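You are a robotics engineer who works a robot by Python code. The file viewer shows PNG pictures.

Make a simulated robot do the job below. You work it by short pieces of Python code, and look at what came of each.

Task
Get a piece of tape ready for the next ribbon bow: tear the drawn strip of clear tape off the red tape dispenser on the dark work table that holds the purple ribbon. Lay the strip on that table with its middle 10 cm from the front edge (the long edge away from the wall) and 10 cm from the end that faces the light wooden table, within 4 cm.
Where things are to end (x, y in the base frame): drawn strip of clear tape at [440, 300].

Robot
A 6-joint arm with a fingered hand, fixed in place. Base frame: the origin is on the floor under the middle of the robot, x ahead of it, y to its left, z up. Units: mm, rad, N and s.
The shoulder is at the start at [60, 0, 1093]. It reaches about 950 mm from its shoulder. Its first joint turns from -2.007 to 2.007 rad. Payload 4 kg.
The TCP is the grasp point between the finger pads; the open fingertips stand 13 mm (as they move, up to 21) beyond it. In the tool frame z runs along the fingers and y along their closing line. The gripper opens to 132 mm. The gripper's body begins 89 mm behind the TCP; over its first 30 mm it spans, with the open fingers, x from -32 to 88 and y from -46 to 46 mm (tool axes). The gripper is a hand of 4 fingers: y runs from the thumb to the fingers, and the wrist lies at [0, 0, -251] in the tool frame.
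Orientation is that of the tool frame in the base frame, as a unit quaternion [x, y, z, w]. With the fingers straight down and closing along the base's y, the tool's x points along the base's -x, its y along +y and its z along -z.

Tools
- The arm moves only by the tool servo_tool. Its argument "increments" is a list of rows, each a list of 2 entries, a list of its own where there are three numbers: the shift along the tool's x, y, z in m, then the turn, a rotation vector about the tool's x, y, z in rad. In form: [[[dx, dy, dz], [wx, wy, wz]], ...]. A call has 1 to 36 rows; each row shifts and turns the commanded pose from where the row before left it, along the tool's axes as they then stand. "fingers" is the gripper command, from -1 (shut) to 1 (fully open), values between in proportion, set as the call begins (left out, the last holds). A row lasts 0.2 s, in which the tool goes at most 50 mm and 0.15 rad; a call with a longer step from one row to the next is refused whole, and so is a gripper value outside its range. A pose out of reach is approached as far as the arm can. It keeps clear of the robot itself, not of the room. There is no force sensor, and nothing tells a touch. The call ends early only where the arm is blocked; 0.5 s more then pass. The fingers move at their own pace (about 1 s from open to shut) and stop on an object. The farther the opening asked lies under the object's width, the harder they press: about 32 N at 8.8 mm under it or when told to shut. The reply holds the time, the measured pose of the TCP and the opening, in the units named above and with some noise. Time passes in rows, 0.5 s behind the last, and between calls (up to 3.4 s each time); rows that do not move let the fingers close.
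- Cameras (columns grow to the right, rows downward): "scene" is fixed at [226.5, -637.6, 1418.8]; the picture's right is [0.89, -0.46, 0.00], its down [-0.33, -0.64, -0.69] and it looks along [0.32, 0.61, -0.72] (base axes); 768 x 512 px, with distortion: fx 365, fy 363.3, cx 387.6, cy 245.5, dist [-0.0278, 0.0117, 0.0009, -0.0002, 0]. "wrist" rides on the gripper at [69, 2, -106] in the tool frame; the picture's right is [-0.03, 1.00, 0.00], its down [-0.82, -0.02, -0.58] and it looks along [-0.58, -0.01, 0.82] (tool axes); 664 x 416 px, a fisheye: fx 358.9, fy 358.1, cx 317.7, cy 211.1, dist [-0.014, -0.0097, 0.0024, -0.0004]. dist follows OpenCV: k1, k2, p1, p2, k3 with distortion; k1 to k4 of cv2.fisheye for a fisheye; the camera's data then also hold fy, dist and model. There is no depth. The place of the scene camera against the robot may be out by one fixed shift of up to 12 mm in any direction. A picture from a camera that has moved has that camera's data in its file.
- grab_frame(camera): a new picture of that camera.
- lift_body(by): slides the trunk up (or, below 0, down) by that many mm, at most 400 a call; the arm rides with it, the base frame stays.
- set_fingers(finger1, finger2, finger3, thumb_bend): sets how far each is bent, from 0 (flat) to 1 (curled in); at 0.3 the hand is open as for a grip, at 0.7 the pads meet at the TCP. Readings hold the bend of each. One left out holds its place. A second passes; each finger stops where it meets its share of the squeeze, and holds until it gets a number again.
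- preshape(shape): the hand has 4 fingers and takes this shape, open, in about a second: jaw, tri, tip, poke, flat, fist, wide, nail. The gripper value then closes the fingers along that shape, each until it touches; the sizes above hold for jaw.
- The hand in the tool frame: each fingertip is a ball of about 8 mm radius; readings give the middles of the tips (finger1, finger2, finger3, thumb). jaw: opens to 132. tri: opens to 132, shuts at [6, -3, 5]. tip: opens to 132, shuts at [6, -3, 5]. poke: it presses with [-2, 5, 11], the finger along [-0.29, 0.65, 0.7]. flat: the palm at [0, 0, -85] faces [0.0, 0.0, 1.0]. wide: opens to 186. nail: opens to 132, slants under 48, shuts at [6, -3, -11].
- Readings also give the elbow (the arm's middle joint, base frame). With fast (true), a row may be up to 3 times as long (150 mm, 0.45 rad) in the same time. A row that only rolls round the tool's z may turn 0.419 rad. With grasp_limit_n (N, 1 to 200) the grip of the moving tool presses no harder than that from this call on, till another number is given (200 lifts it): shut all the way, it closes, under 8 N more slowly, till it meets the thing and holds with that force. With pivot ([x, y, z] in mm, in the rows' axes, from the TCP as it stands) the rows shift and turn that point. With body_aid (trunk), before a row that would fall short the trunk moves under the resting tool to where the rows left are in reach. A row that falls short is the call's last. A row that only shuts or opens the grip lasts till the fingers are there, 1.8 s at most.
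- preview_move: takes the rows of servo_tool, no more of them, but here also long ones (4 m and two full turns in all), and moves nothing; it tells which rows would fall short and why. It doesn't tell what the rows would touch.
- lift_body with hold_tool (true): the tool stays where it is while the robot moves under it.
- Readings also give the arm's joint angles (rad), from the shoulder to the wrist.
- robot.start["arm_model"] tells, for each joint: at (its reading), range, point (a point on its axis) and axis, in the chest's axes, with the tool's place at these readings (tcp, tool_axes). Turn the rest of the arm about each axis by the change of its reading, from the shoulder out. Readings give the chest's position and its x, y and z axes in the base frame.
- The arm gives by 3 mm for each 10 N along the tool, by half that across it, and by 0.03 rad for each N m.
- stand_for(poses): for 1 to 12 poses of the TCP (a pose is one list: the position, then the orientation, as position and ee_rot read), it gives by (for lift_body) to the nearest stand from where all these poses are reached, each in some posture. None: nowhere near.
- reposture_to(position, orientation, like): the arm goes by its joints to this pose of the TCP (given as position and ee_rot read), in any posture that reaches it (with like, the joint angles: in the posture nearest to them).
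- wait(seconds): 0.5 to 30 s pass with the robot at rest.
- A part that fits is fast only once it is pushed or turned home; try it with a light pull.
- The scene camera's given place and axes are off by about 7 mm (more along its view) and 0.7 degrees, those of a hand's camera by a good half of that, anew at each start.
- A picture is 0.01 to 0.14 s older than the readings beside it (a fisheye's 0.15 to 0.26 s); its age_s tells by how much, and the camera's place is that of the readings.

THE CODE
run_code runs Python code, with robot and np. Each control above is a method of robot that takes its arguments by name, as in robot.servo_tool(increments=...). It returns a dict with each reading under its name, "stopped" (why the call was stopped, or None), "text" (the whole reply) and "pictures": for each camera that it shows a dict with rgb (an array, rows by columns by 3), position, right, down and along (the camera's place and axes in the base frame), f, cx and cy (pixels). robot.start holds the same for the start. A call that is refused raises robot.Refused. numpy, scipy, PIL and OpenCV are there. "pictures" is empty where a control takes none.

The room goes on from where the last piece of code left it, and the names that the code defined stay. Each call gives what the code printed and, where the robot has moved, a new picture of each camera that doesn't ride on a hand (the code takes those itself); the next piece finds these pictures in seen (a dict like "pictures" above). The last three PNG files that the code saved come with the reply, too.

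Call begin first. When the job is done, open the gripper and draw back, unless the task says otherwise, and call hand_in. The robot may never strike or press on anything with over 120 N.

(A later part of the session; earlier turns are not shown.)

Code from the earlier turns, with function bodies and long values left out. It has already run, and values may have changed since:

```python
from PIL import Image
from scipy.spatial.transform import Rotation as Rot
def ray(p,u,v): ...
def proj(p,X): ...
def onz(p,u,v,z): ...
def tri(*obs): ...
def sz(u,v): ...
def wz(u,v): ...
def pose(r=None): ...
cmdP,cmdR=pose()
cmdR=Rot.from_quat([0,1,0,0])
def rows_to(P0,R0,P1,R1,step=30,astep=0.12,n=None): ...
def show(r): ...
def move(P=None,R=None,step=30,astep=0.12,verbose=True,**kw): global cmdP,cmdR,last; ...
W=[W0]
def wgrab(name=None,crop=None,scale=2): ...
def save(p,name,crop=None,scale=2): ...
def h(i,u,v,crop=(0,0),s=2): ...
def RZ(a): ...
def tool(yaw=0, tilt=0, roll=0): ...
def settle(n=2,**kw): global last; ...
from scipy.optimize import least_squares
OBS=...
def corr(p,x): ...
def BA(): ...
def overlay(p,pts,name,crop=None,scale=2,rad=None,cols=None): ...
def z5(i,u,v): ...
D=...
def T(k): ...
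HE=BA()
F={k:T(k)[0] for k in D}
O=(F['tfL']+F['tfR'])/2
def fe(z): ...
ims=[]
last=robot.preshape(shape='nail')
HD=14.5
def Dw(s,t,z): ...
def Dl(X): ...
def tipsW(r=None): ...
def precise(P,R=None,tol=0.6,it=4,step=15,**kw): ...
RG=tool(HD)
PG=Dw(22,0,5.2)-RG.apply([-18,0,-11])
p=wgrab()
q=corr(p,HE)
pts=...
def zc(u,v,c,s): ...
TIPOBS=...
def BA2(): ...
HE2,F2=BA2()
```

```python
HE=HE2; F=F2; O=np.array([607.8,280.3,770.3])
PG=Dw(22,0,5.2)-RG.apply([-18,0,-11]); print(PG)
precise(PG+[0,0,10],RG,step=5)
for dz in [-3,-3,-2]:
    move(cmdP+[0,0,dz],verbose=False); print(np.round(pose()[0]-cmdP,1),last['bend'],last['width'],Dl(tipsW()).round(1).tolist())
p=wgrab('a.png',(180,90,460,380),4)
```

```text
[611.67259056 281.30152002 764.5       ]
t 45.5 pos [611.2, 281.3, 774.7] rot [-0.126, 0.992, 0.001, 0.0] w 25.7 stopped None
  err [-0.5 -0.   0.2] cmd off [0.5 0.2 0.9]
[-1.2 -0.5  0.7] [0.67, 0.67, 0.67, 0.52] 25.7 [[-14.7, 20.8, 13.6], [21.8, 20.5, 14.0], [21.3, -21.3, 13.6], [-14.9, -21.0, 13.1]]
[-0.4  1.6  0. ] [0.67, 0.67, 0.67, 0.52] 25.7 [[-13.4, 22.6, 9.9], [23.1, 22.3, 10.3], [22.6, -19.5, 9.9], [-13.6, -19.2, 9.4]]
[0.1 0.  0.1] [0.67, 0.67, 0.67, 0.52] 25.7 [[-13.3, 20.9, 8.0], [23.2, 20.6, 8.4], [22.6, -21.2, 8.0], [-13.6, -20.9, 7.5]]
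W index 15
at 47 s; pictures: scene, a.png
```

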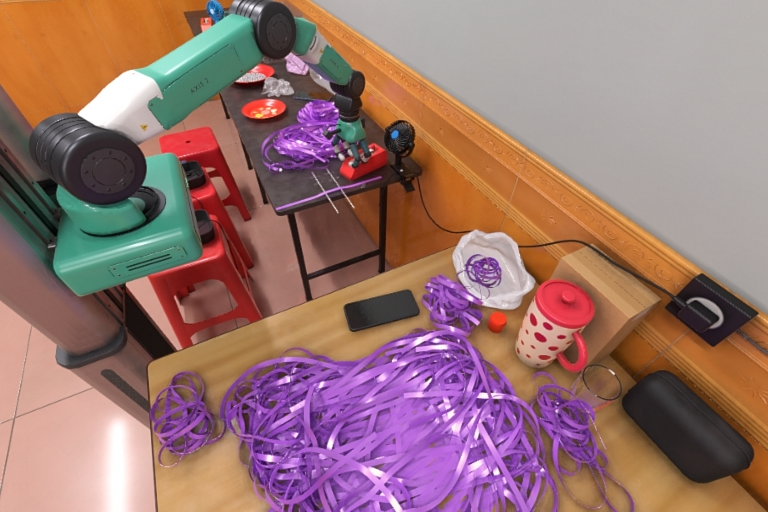

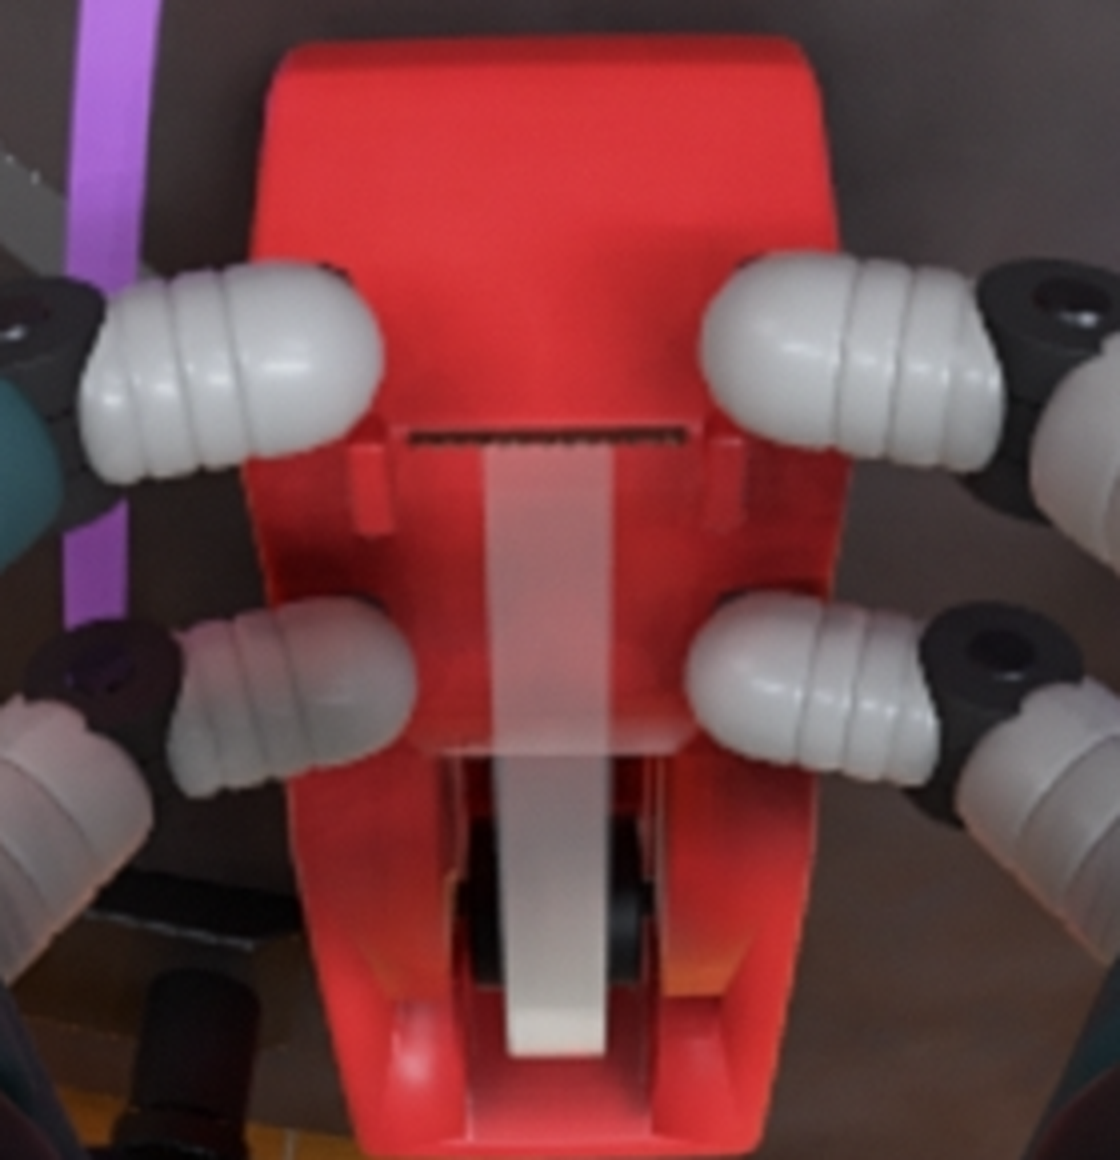

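```python
def rep(): print('err',np.round(pose()[0]-cmdP,1),'rot',(cmdR.inv()*pose()[1]).as_rotvec().round(4),last['bend'],last['width'],Dl(tipsW()).round(1).tolist(), [t[2] for t in last['fingertips']])
for dz in [-1.5,-1.5,-1.5]:
    move(cmdP+[0,0,dz],verbose=False); rep()
p=wgrab('a.png',(180,90,460,380),4)
```

```text
err [-0.1  1.3  0.3] rot [-0.002  -0.0003  0.0024] [0.67, 0.67, 0.67, 0.52] 25.8 [[-13.2, 22.3, 6.7], [23.3, 21.9, 7.1], [22.7, -19.9, 6.7], [-13.5, -19.5, 6.2]] [-10.8, -11.2, -10.8, -10.3]
err [-0.2  1.3  1.4] rot [-0.0017 -0.0022  0.0004] [0.67, 0.67, 0.67, 0.52] 25.8 [[-13.3, 22.3, 6.3], [23.2, 22.0, 6.8], [22.7, -19.8, 6.3], [-13.5, -19.5, 5.7]] [-10.8, -11.2, -10.8, -10.3]
err [0.6 0.9 2.1] rot [ 0.0003 -0.002   0.0024] [0.67, 0.68, 0.68, 0.52] 25.8 [[-12.6, 21.8, 5.5], [23.9, 21.4, 5.9], [23.5, -21.0, 7.7], [-12.9, -20.0, 5.0]] [-10.8, -11.2, -13.0, -10.3]
W index 16
at 48 s; pictures: scene, a.png
```

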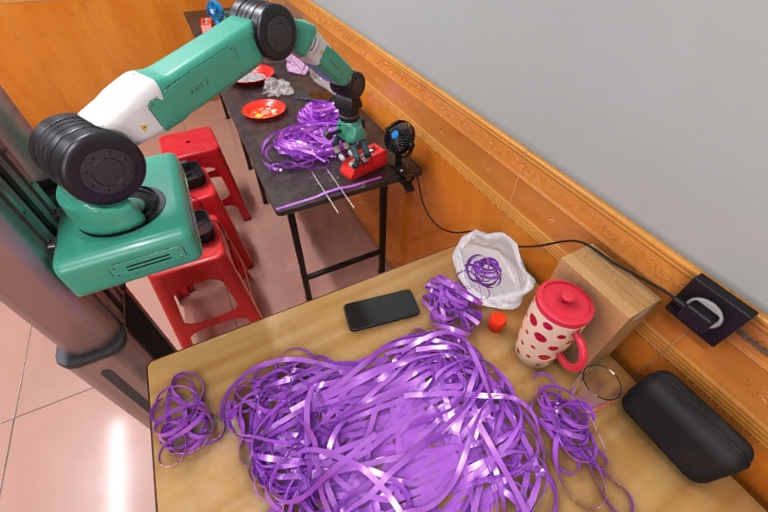

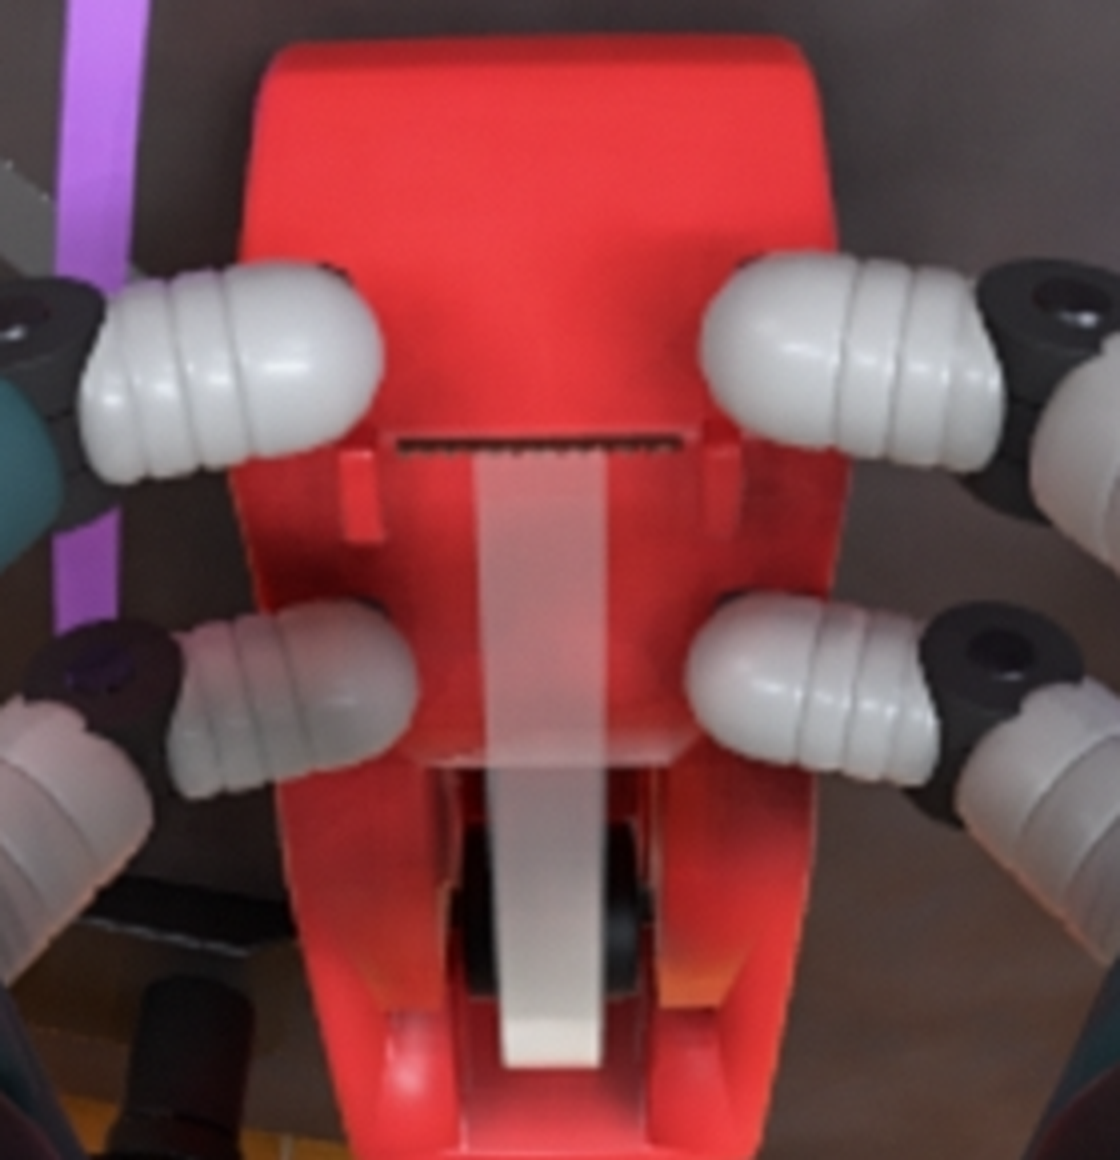

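```python
move(cmdP+[0,0,3],verbose=False); rep()
move(cmdP+RZ(HD).apply([-1.8,-0.8,0]),verbose=False); rep()
move(cmdP+[0,0,-2],verbose=False); rep()
settle(8,fingers=-1,grasp_limit_n=5); rep(); print(last['text'])
p=wgrab('a.png',(180,90,460,380),4)
```

```text
err [-0.1  1.3 -0.8] rot [-0.0017 -0.0022  0.0004] [0.67, 0.67, 0.68, 0.52] 25.9 [[-13.2, 22.3, 5.6], [23.3, 21.9, 6.1], [22.3, -18.9, 6.7], [-13.4, -19.5, 5.0]] [-10.8, -11.2, -11.9, -10.3]
err [0.5 2.7 0.5] rot [-0.0017 -0.0022  0.0004] [0.67, 0.67, 0.67, 0.52] 25.7 [[-14.1, 22.6, 6.9], [21.4, 22.4, 6.3], [22.2, -19.6, 6.3], [-14.3, -19.2, 6.3]] [-10.8, -10.1, -10.2, -10.3]
err [-0.1  1.9  1.5] rot [ 0.0005 -0.004   0.0004] [0.67, 0.67, 0.67, 0.52] 26.2 [[-14.9, 22.0, 5.8], [21.0, 21.5, 6.8], [21.7, -20.2, 6.2], [-15.1, -19.8, 5.3]] [-10.8, -11.6, -11.0, -10.3]
err [-1.   1.4 -0.2] rot [-0.0017 -0.0022 -0.0016] [0.76, 0.74, 0.73, 0.86] 2.5 [[-15.4, 4.9, 4.5], [20.5, 11.5, 5.2], [19.9, -11.0, 5.7], [-15.9, -6.9, 3.4]] [-11.1, -11.7, -12.3, -10.1]
time: 53.0
position: [609.6, 281.6, 763.7]
ee_rot: [-0.127, 0.992, 0.001, 0.001]
width: 2.5
shape: nail
bend: [0.76, 0.74, 0.73, 0.86]
fingertips: [[17.4, 4.1, -11.1], [-18.5, 10.7, -11.7], [-17.8, -11.8, -12.3], [18.0, -7.7, -10.1]]
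joint angles: [-0.473, 1.204, 0.0, 1.138, 0.002, 0.798, -1.351]
elbow: [394.0, 167.8, 1199.3]
joints allow a turn about the tool's z of: [4.363, -1.571]
trunk travel left (down, up): [-800.0, 190.0]
chest position: [-0.5, 0.6, 1093.5]
chest axes: [[1.0, 0.0, 0.0002], [0.0, 1.0, 0.0001], [-0.0002, -0.0001, 1.0]]
W index 17
at 53 s; pictures: scene, a.png
```

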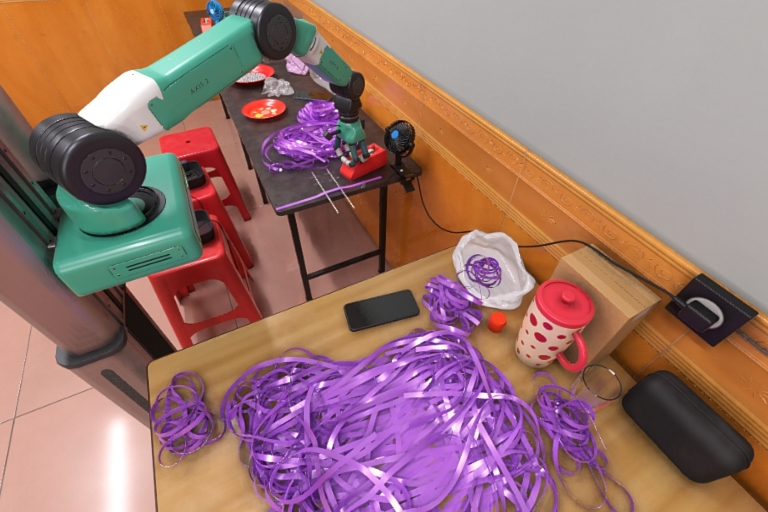

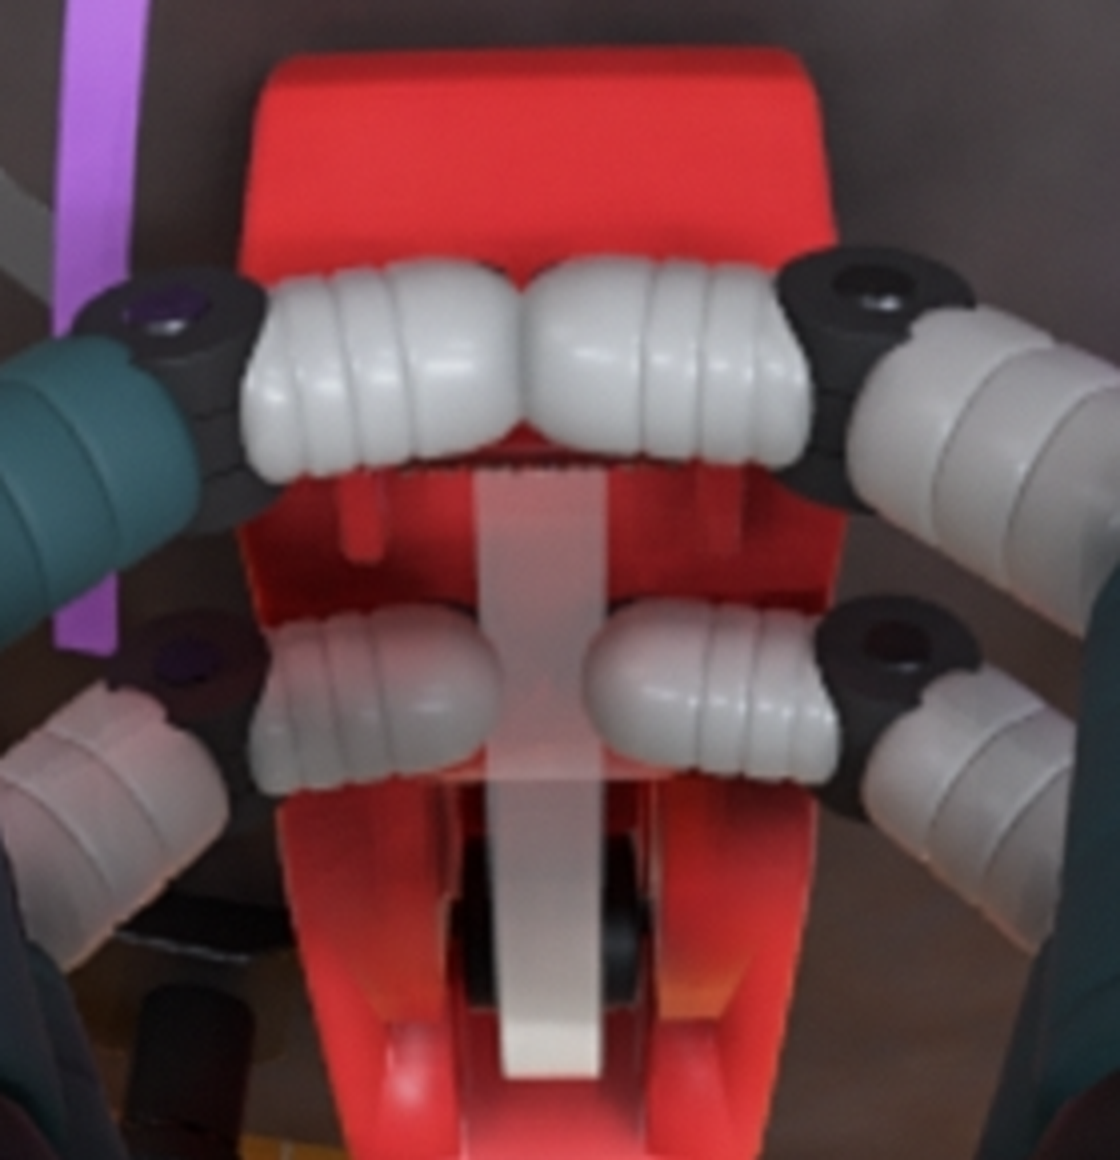

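```python
settle(4,fingers=-1,grasp_limit_n=12); rep()
move(cmdP+[0,0,5],step=1.5,verbose=False); rep()
p=wgrab('a.png',(180,90,460,380),4)
```

```text
err [-1.   1.4 -0.2] rot [-0.0017 -0.0022 -0.0016] [0.76, 0.74, 0.73, 0.86] 2.5 [[-15.4, 4.9, 4.5], [20.5, 11.5, 5.2], [19.9, -11.0, 5.7], [-15.9, -6.9, 3.4]] [-11.1, -11.7, -12.3, -10.1]
err [-1.   0.5 -0.6] rot [-0.002  -0.0003 -0.0016] [0.76, 0.74, 0.73, 0.86] 2.0 [[-15.6, 4.0, 9.1], [19.8, 9.3, 10.4], [19.5, -11.1, 10.0], [-16.1, -7.8, 8.1]] [-11.1, -12.4, -12.0, -10.1]
W index 18
at 55 s; pictures: scene, a.png
```

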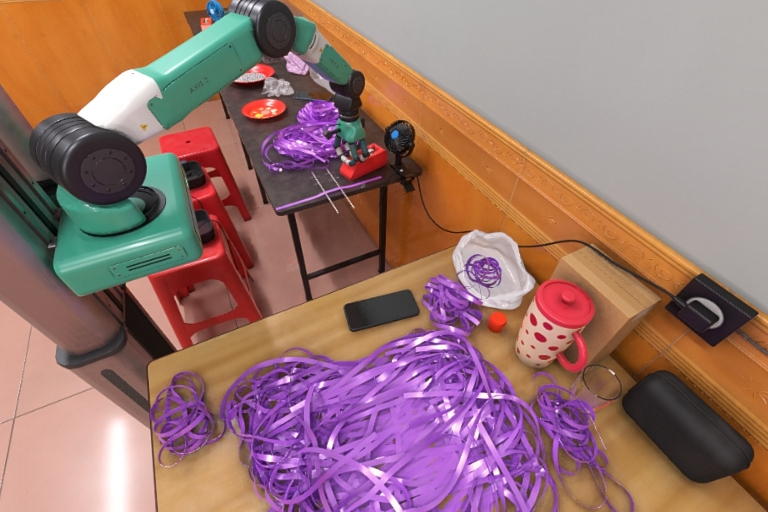

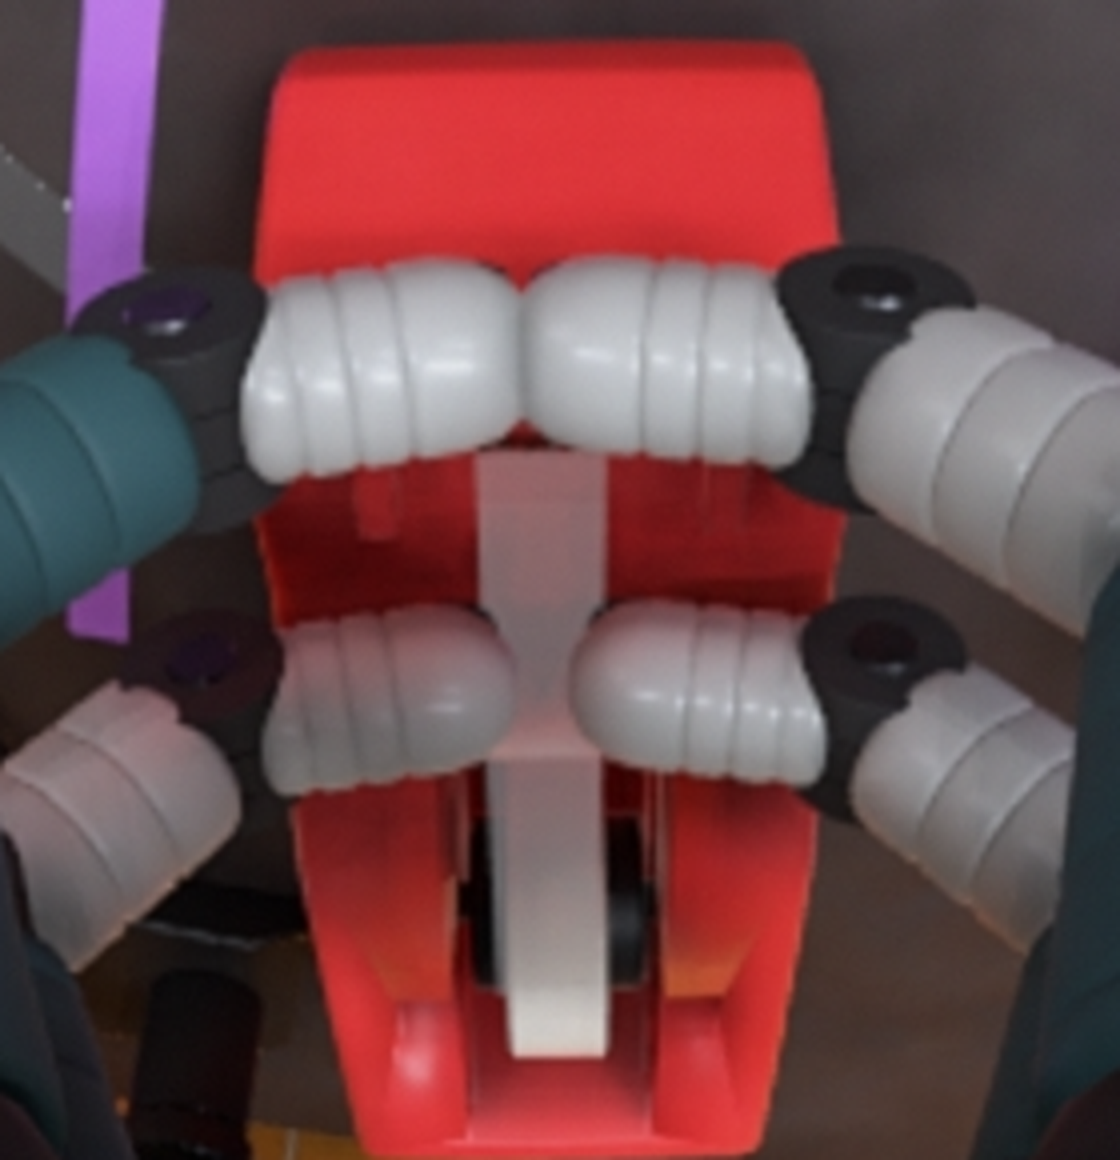

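```python
move(cmdP+[0,0,6],step=1.5,verbose=False); rep()
p=wgrab('a.png',(180,90,460,380),4)
```

```text
err [ 0.6  0.3 -1.2] rot [-0.0017 -0.0022 -0.0016] [0.76, 0.75, 0.74, 0.86] 1.0 [[-14.1, 3.4, 14.5], [21.7, 7.4, 16.0], [21.4, -11.2, 15.7], [-14.7, -8.4, 13.4]] [-11.1, -12.5, -12.3, -10.1]
W index 19
at 56 s; pictures: scene, a.png
```

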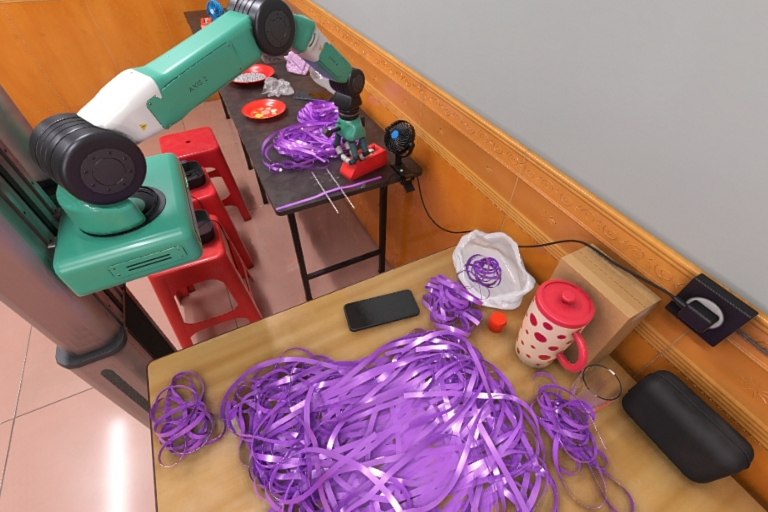

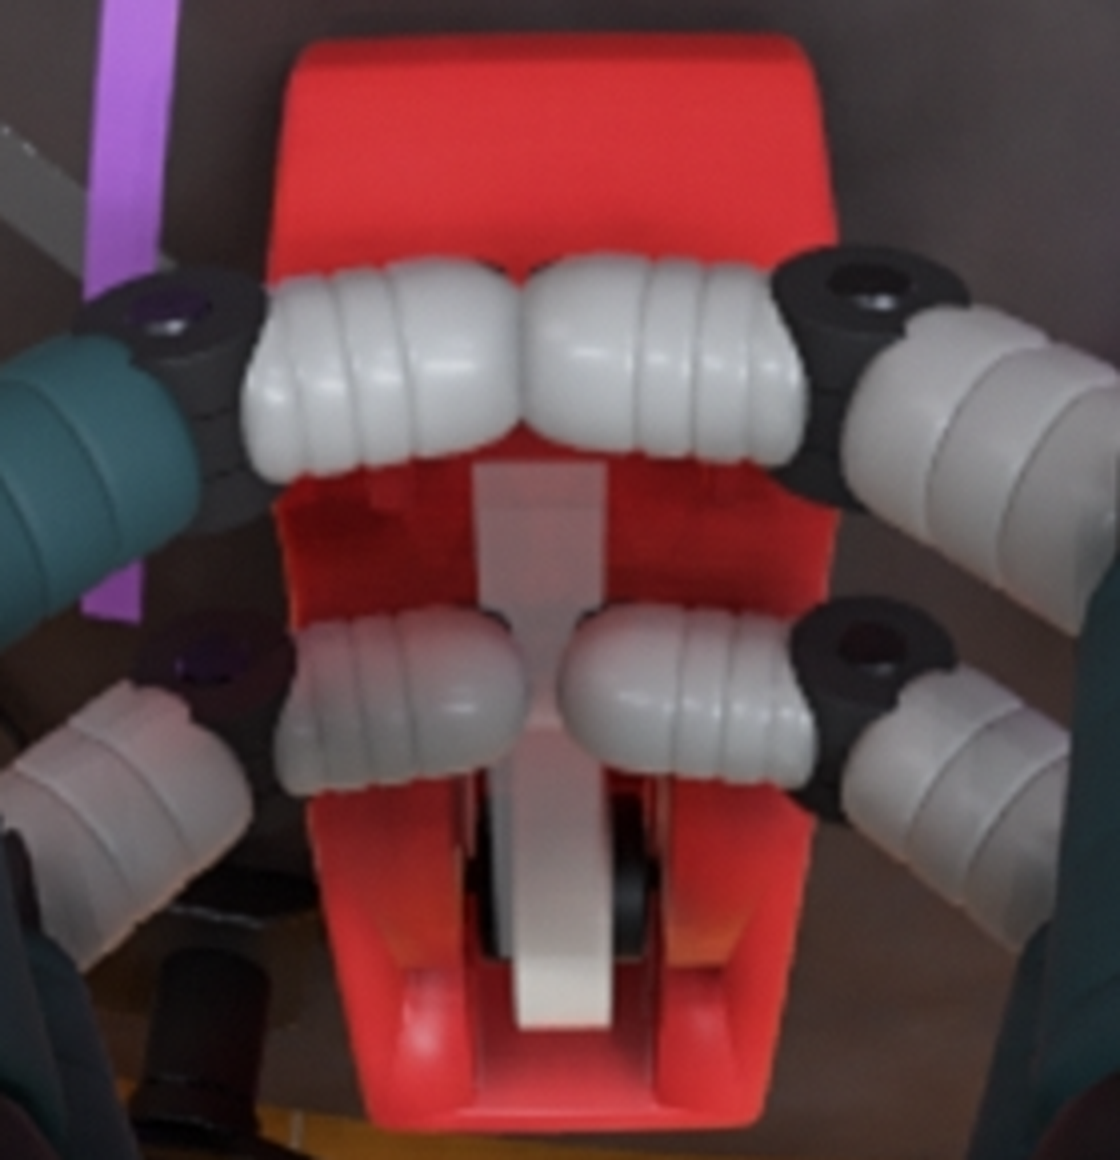

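```python
settle(3,grasp_limit_n=5); rep()
p=wgrab()
ims=[np.array(Image.fromarray(W[i]['rgb']).crop((270,190,365,365)).resize((380,700),Image.LANCZOS)) for i in (17,18,19,20)]
im=np.hstack(ims).astype(float)
Image.fromarray((255*(im/255)**0.7).astype(np.uint8)).save('a.png')
g=robot.grab_frame(camera='scene'); save(g['pictures']['scene'],'b.png',(325,125,405,185),14)
```

```text
err [ 0.5  0.3 -1.2] rot [-0.0017 -0.0022 -0.0016] [0.76, 0.75, 0.74, 0.85] 0.0 [[-14.2, 3.4, 14.5], [21.4, 6.1, 15.6], [21.6, -9.2, 15.3], [-14.5, -7.7, 13.9]] [-11.1, -12.1, -11.9, -10.6]
W index 20
at 57 s; pictures: scene, a.png, b.png
```

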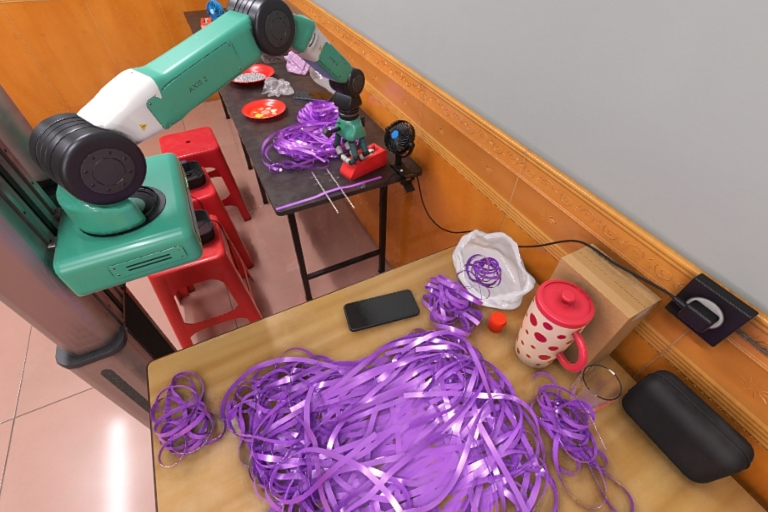

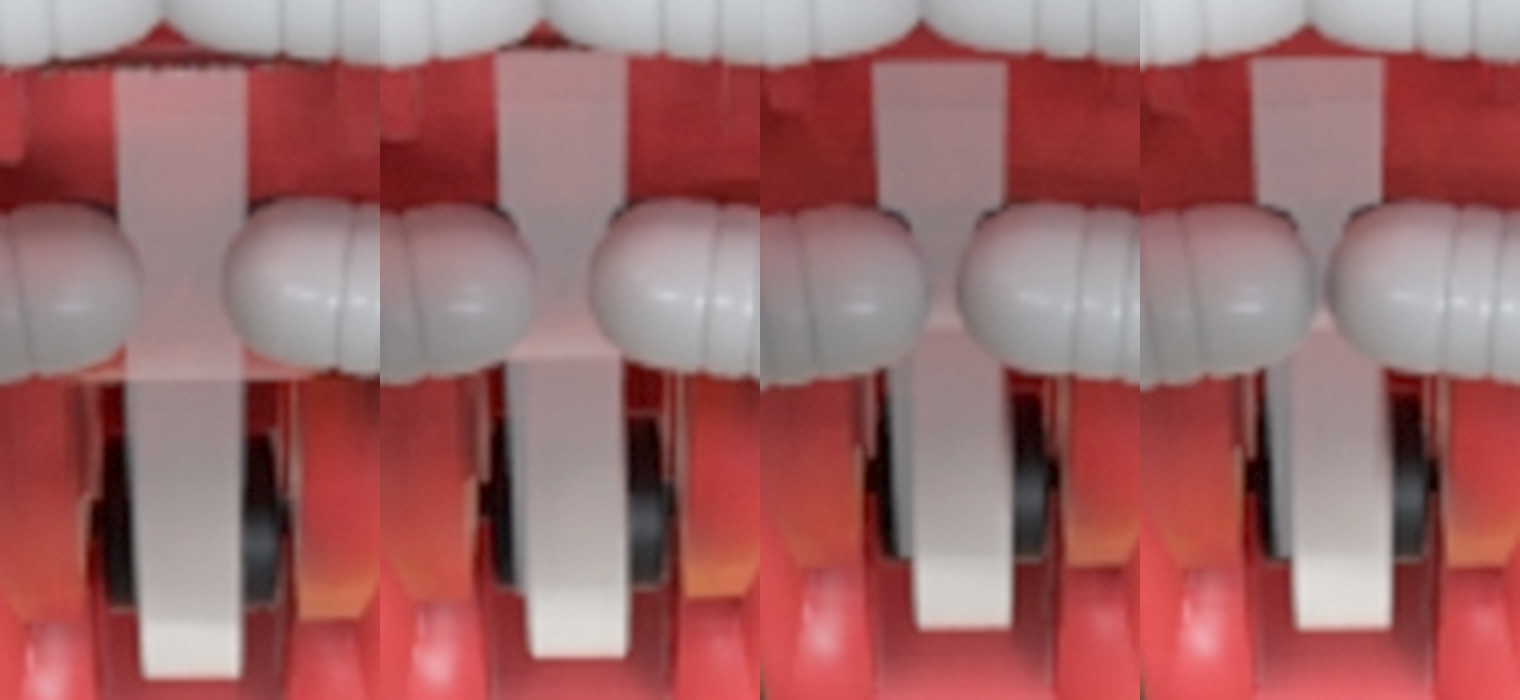

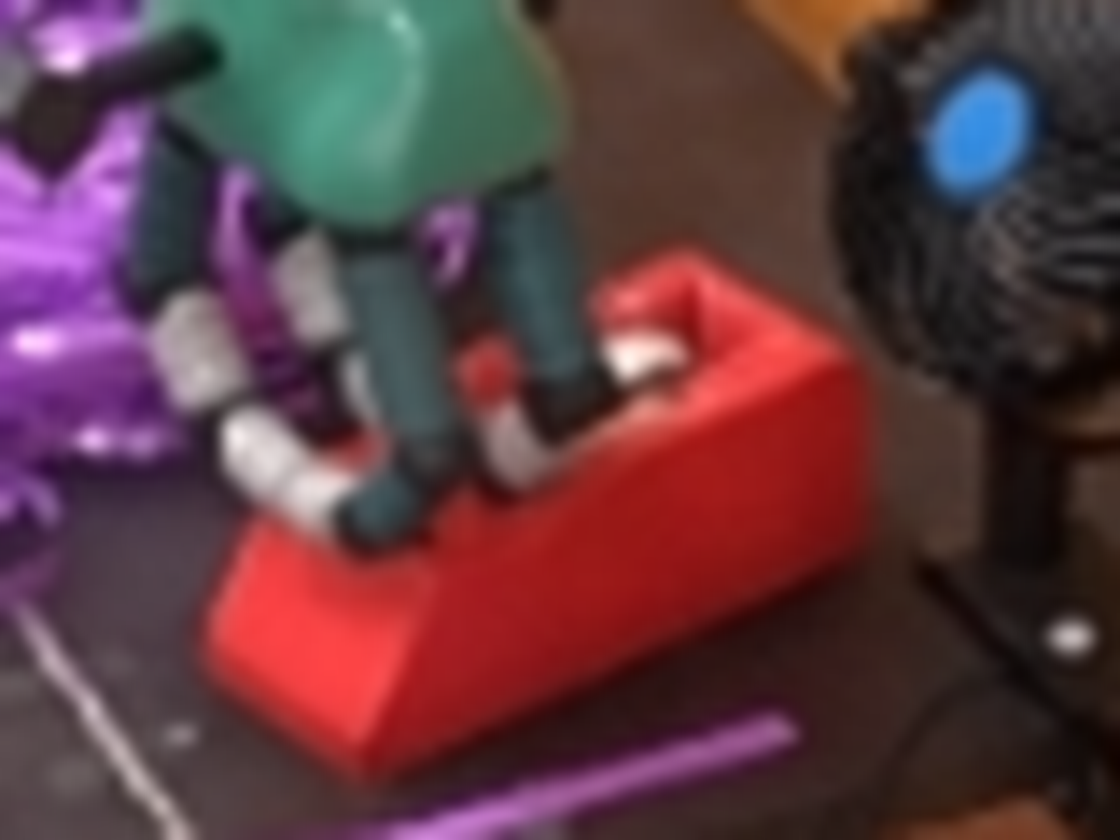

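```python
def tapeshot():
    p=wgrab(); im=np.array(Image.fromarray(p['rgb']).crop((270,170,365,385)).resize((380,860),Image.LANCZOS)).astype(float)
    return (255*(im/255)**0.7).astype(np.uint8)
ims=[tapeshot()]
for i in range(2):
    last=robot.wait(seconds=1.5); rep(); ims.append(tapeshot())
Image.fromarray(np.hstack(ims)).save('a.png')
```

```text
W index 21
err [ 0.5  0.3 -1.2] rot [-0.0017 -0.0022 -0.0016] [0.76, 0.75, 0.74, 0.85] 0.0 [[-14.2, 3.4, 14.5], [21.4, 6.1, 15.6], [21.6, -9.2, 15.3], [-14.5, -7.7, 13.9]] [-11.1, -12.1, -11.9, -10.6]
W index 22
err [ 0.5  0.2 -1.2] rot [-0.0017 -0.0022 -0.0016] [0.76, 0.75, 0.74, 0.85] 0.0 [[-14.2, 3.3, 14.5], [21.4, 6.0, 15.6], [21.6, -9.3, 15.3], [-14.5, -7.8, 13.9]] [-11.1, -12.1, -11.9, -10.6]
W index 23
at 60 s; pictures: scene, a.png
```

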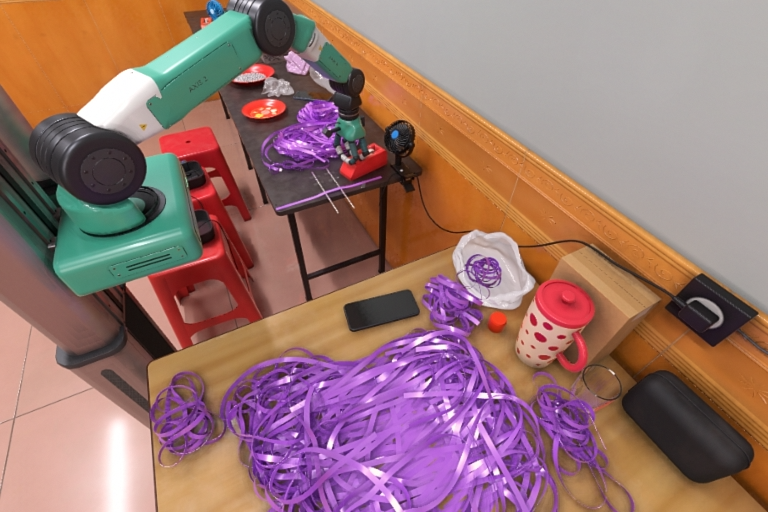

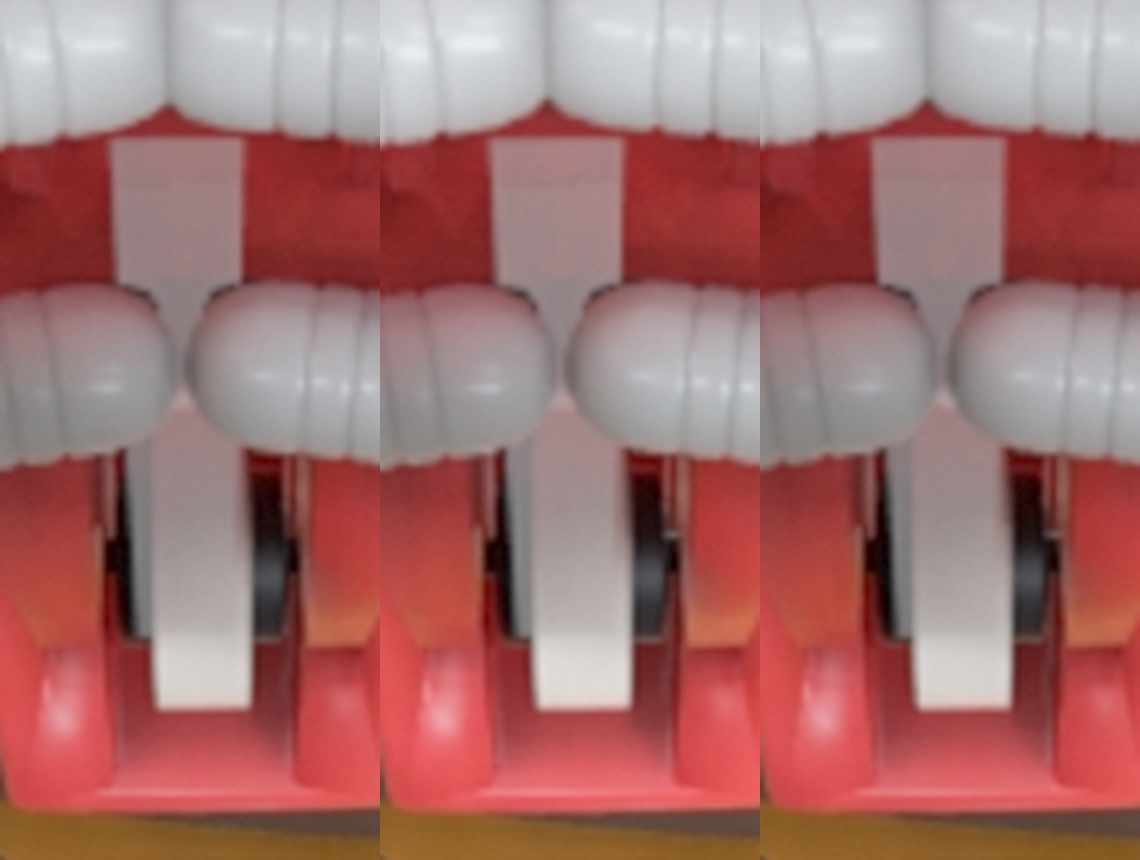

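```python
ims=[]
for k in range(2):
    move(cmdP+RZ(HD).apply([-5,0,4]),step=1.6,verbose=False); rep(); ims.append(tapeshot())
Image.fromarray(np.hstack(ims)).save('a.png')
```

```text
err [-1.1  0.7 -1.8] rot [-0.002  -0.0003 -0.0016] [0.76, 0.75, 0.74, 0.85] 0.0 [[-20.7, 4.3, 17.9], [14.9, 6.9, 18.9], [15.2, -8.4, 18.7], [-20.9, -6.8, 17.4]] [-11.1, -12.1, -11.9, -10.6]
W index 24
err [ 0.2  0.8 -0.8] rot [-0.0017 -0.0022 -0.0016] [0.76, 0.75, 0.74, 0.85] 0.0 [[-24.4, 4.0, 22.9], [11.2, 6.6, 24.0], [11.4, -8.7, 23.7], [-24.6, -7.1, 22.3]] [-11.1, -12.1, -11.9, -10.6]
W index 25
at 63 s; pictures: scene, a.png
```

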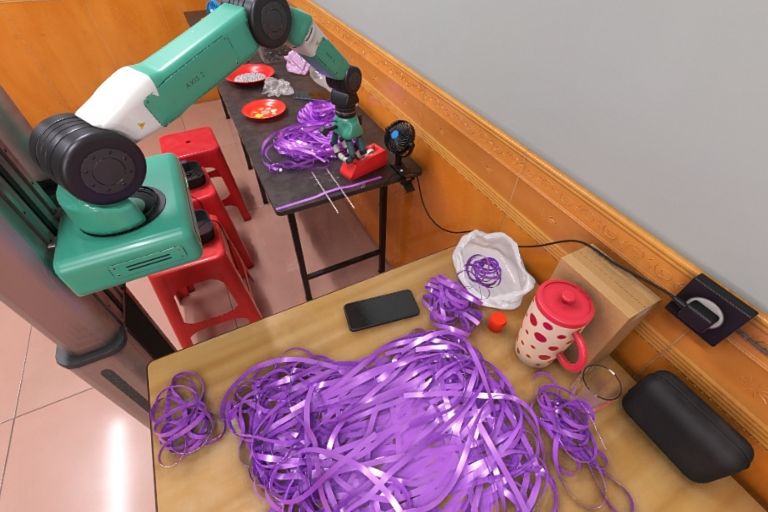

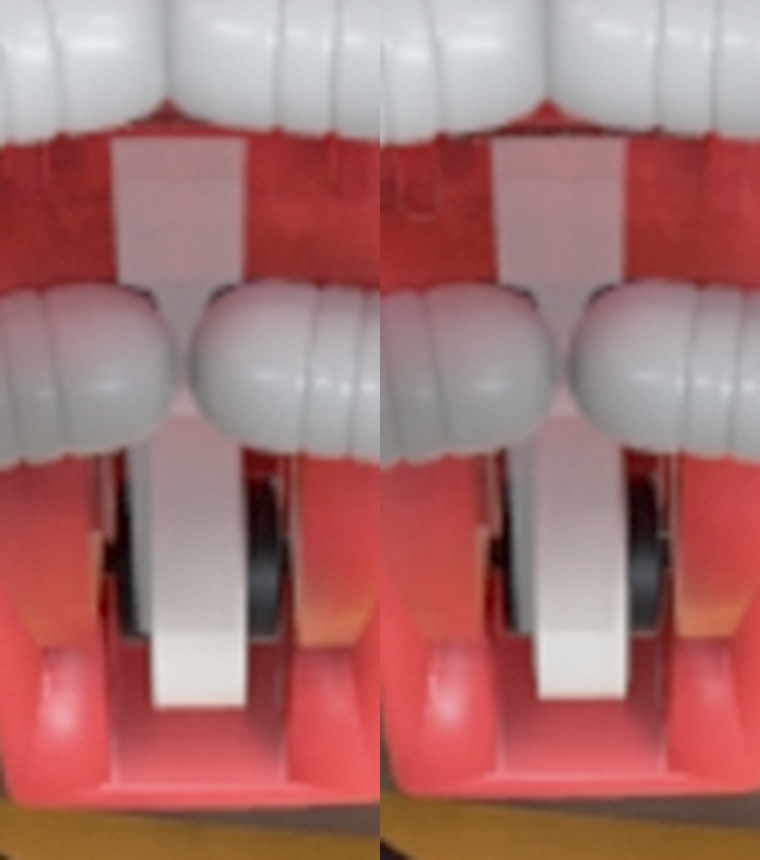

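```python
move(cmdP+RZ(HD).apply([-25,0,12]),step=3,verbose=False); rep()
p=wgrab()
q=corr(p,HE)
overlay(q,[F[k] for k in D],'a.png',(180,90,460,400),3.5)
g=robot.grab_frame(camera='scene'); save(g['pictures']['scene'],'b.png',(310,115,405,190),12)
```

```text
err [ 0.7 -0.1 -1.5] rot [-0.002  -0.0003 -0.0016] [0.76, 0.75, 0.74, 0.85] 0.0 [[-49.1, 3.0, 34.2], [-13.5, 5.7, 35.2], [-13.2, -9.6, 35.0], [-49.4, -8.1, 33.7]] [-11.1, -12.1, -11.9, -10.6]
W index 26
at 65 s; pictures: scene, a.png, b.png
```

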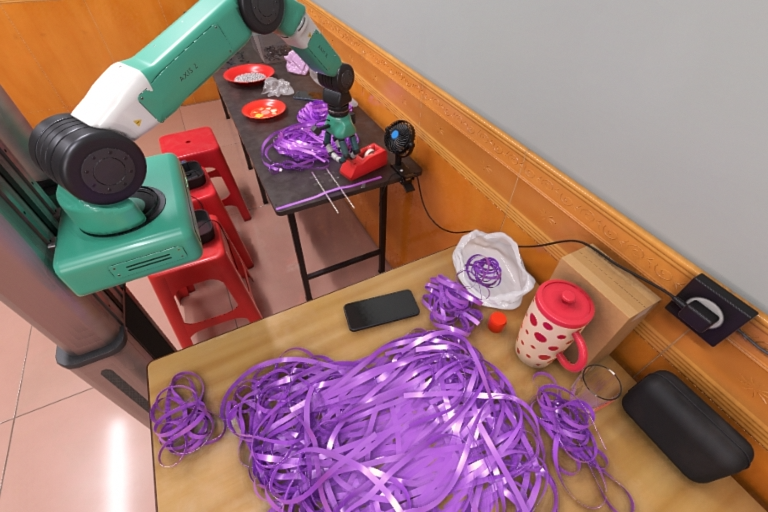

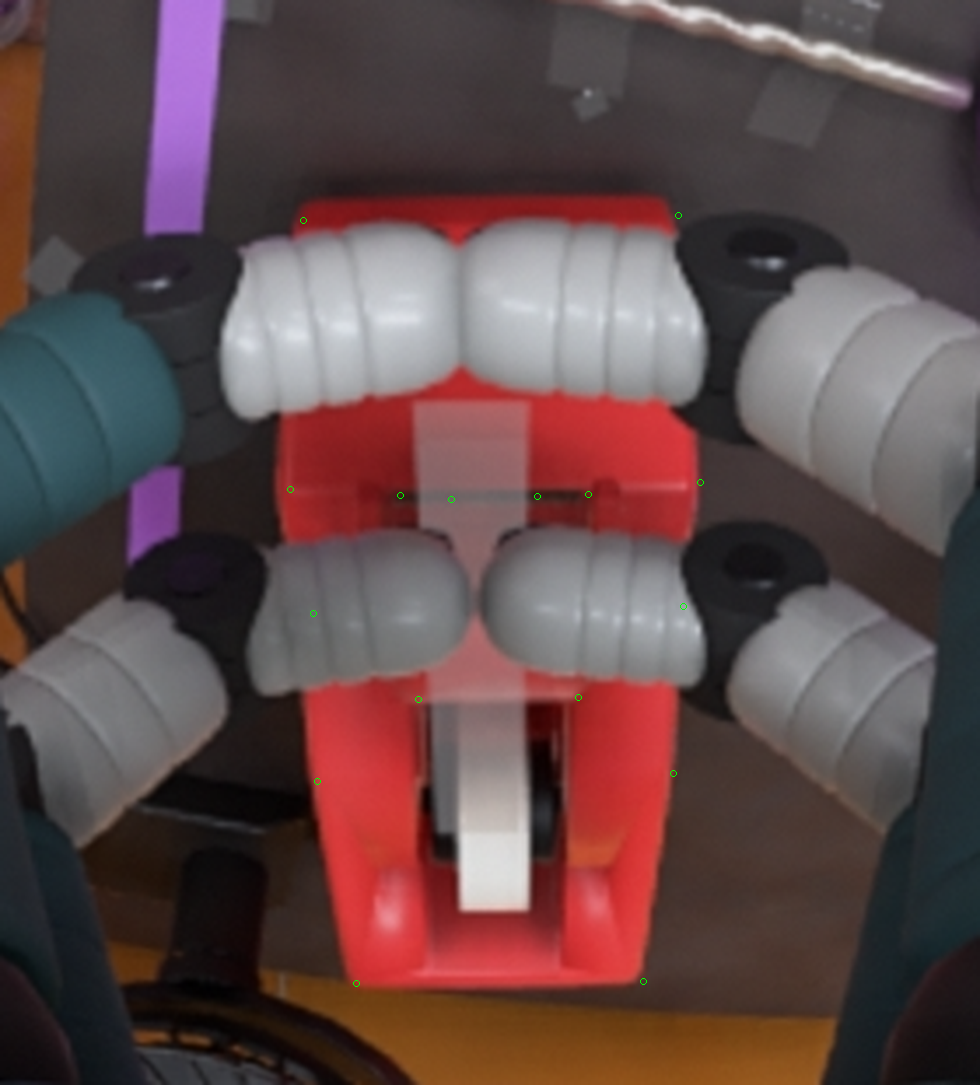

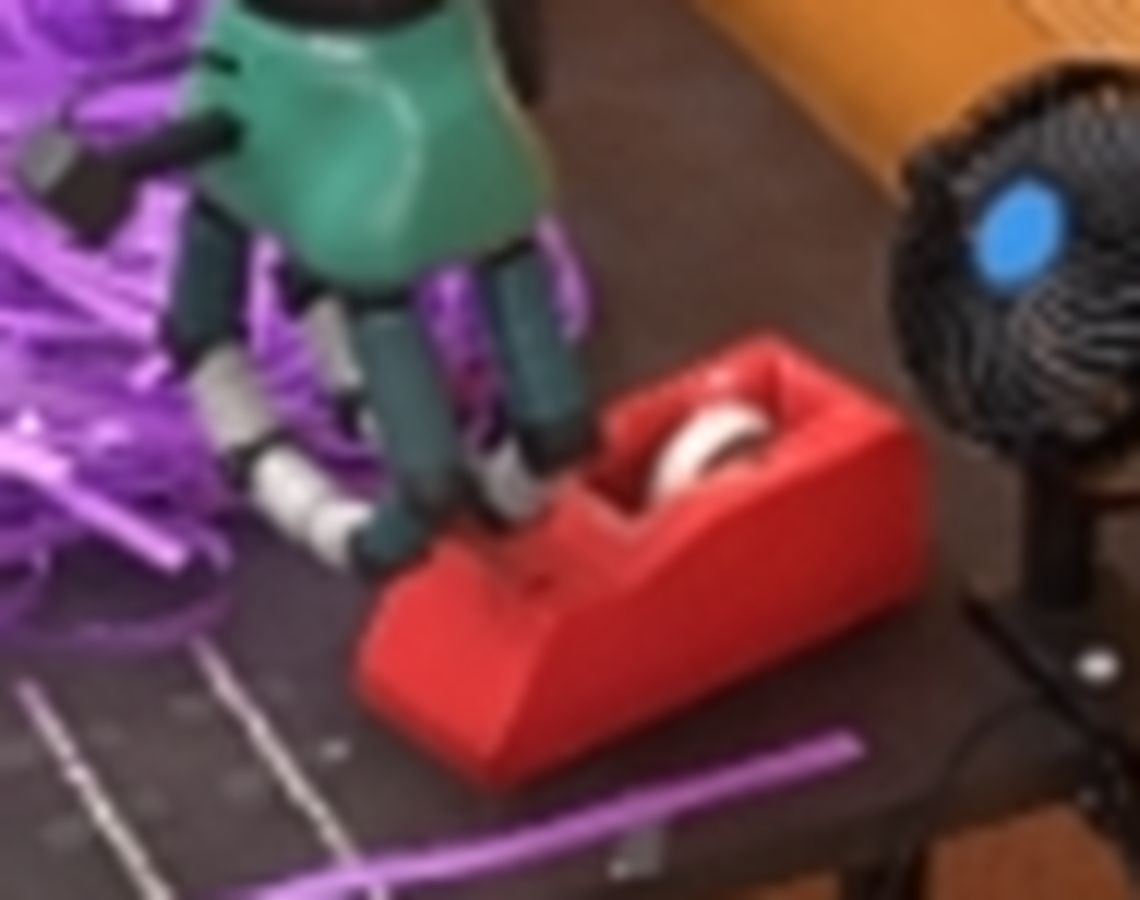

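```python
q=corr(W[26],HE); P_,R_=W[26]['tcp']
def px(u,v): return (180+(u+.5)/3.5-.5,90+(v+.5)/3.5-.5)
cs=[px(414,403),px(528,402),px(433,832),px(527,831)]
def cor(z):
    Rr=Rot.from_euler('zy',[z[3],z[4]],degrees=True)
    return [z[:3]+Rr.apply([a*z[5]/2,b*6,0]) for a,b in [(1,-1),(1,1),(-1,-1),(-1,1)]]
def f(z): return np.concatenate([proj(q,P_+R_.apply(c))[0]-np.array(u) for c,u in zip(cor(z),cs)])
s=least_squares(f,[-33,0,-8,0,0,70]); print(s.x.round(1),s.fun.round(1),np.round(cor(s.x),1))
q0=corr(W[0],HE)
print('front edge',[onz(q0,u/2,v/2,720).round() for u,v in [(520,197),(700,192),(900,199),(1100,220)]])
print('end edge',[onz(q0,u/2,v/2,720).round() for u,v in [(436,260),(452,380),(470,470),(497,600)]])
```

```text
[-25.6  -1.5 -11.5   0.3 -12.7  58.8] [ 0.   0.1  0.  -0.1 -0.  -0.  -0.   0. ] [[  3.1  -7.4  -5. ]
 [  3.1   4.6  -5. ]
 [-54.2  -7.7 -17.9]
 [-54.3   4.3 -18. ]]
front edge [array([336., 255., 720.]), array([336., 354., 720.]), array([336., 469., 720.]), array([337., 615., 720.])]
end edge [array([371., 202., 720.]), array([454., 200., 720.]), array([527., 200., 720.]), array([664., 199., 720.])]
at 65 s; pictures: none, as the robot has not moved
```

```python
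RP=tool(HD,-11)
mid=np.array([-25.6,-1.5,-10.5])
print([ (RP.apply(c)).round(1) for c in cor(s.x)], RP.apply([-18,0,-12]), RP.apply([18,0,-11]))
PP=np.array([439,300,0.])-RP.apply(mid); PP[2]=729.5-RP.apply([-18,0,-12])[2]; print(PP)
move([520,285,795],step=8)
move([PP[0],PP[1],780],RP,step=8,astep=0.03)
wgrab('a.png')
move(PP+[0,0,20],RP,step=6); print(tipsW().round(1))
wgrab('b.png')
```

```text
[array([-0.2, -7.7,  5.5]), array([-3.1,  3.9,  5.5]), array([56.8,  6.7,  7.3]), array([53.8, 18.4,  7.3])] [19.32325609  4.99733381  8.34496428] [-15.07443668  -3.8985144   14.23246093]
[412.35553451 294.65862317 721.15503572]
t 67.2 pos [521.8, 285.1, 794.6] rot [-0.127, 0.992, 0.001, 0.001] w 0.0 stopped None
   err [ 1.8  0.1 -0.4] [-0.0017 -0.0022 -0.0016]
t 70.4 pos [411.3, 298.2, 779.0] rot [-0.125, 0.987, -0.013, -0.096] w 0.0 stopped None
   err [-1.1  3.5 -1. ] [0.0014 0.0021 0.0013]
W index 27
t 72.2 pos [412.6, 294.8, 741.5] rot [-0.125, 0.987, -0.012, -0.096] w 0.0 stopped None
   err [0.2 0.1 0.3] [-0.0005  0.0019  0.0011]
[[397.1 295.  755.7]
 [430.5 306.3 749.9]
 [434.5 291.5 749.6]
 [399.5 284.2 755.3]]
W index 28
at 72 s; pictures: scene, a.png, b.png
```

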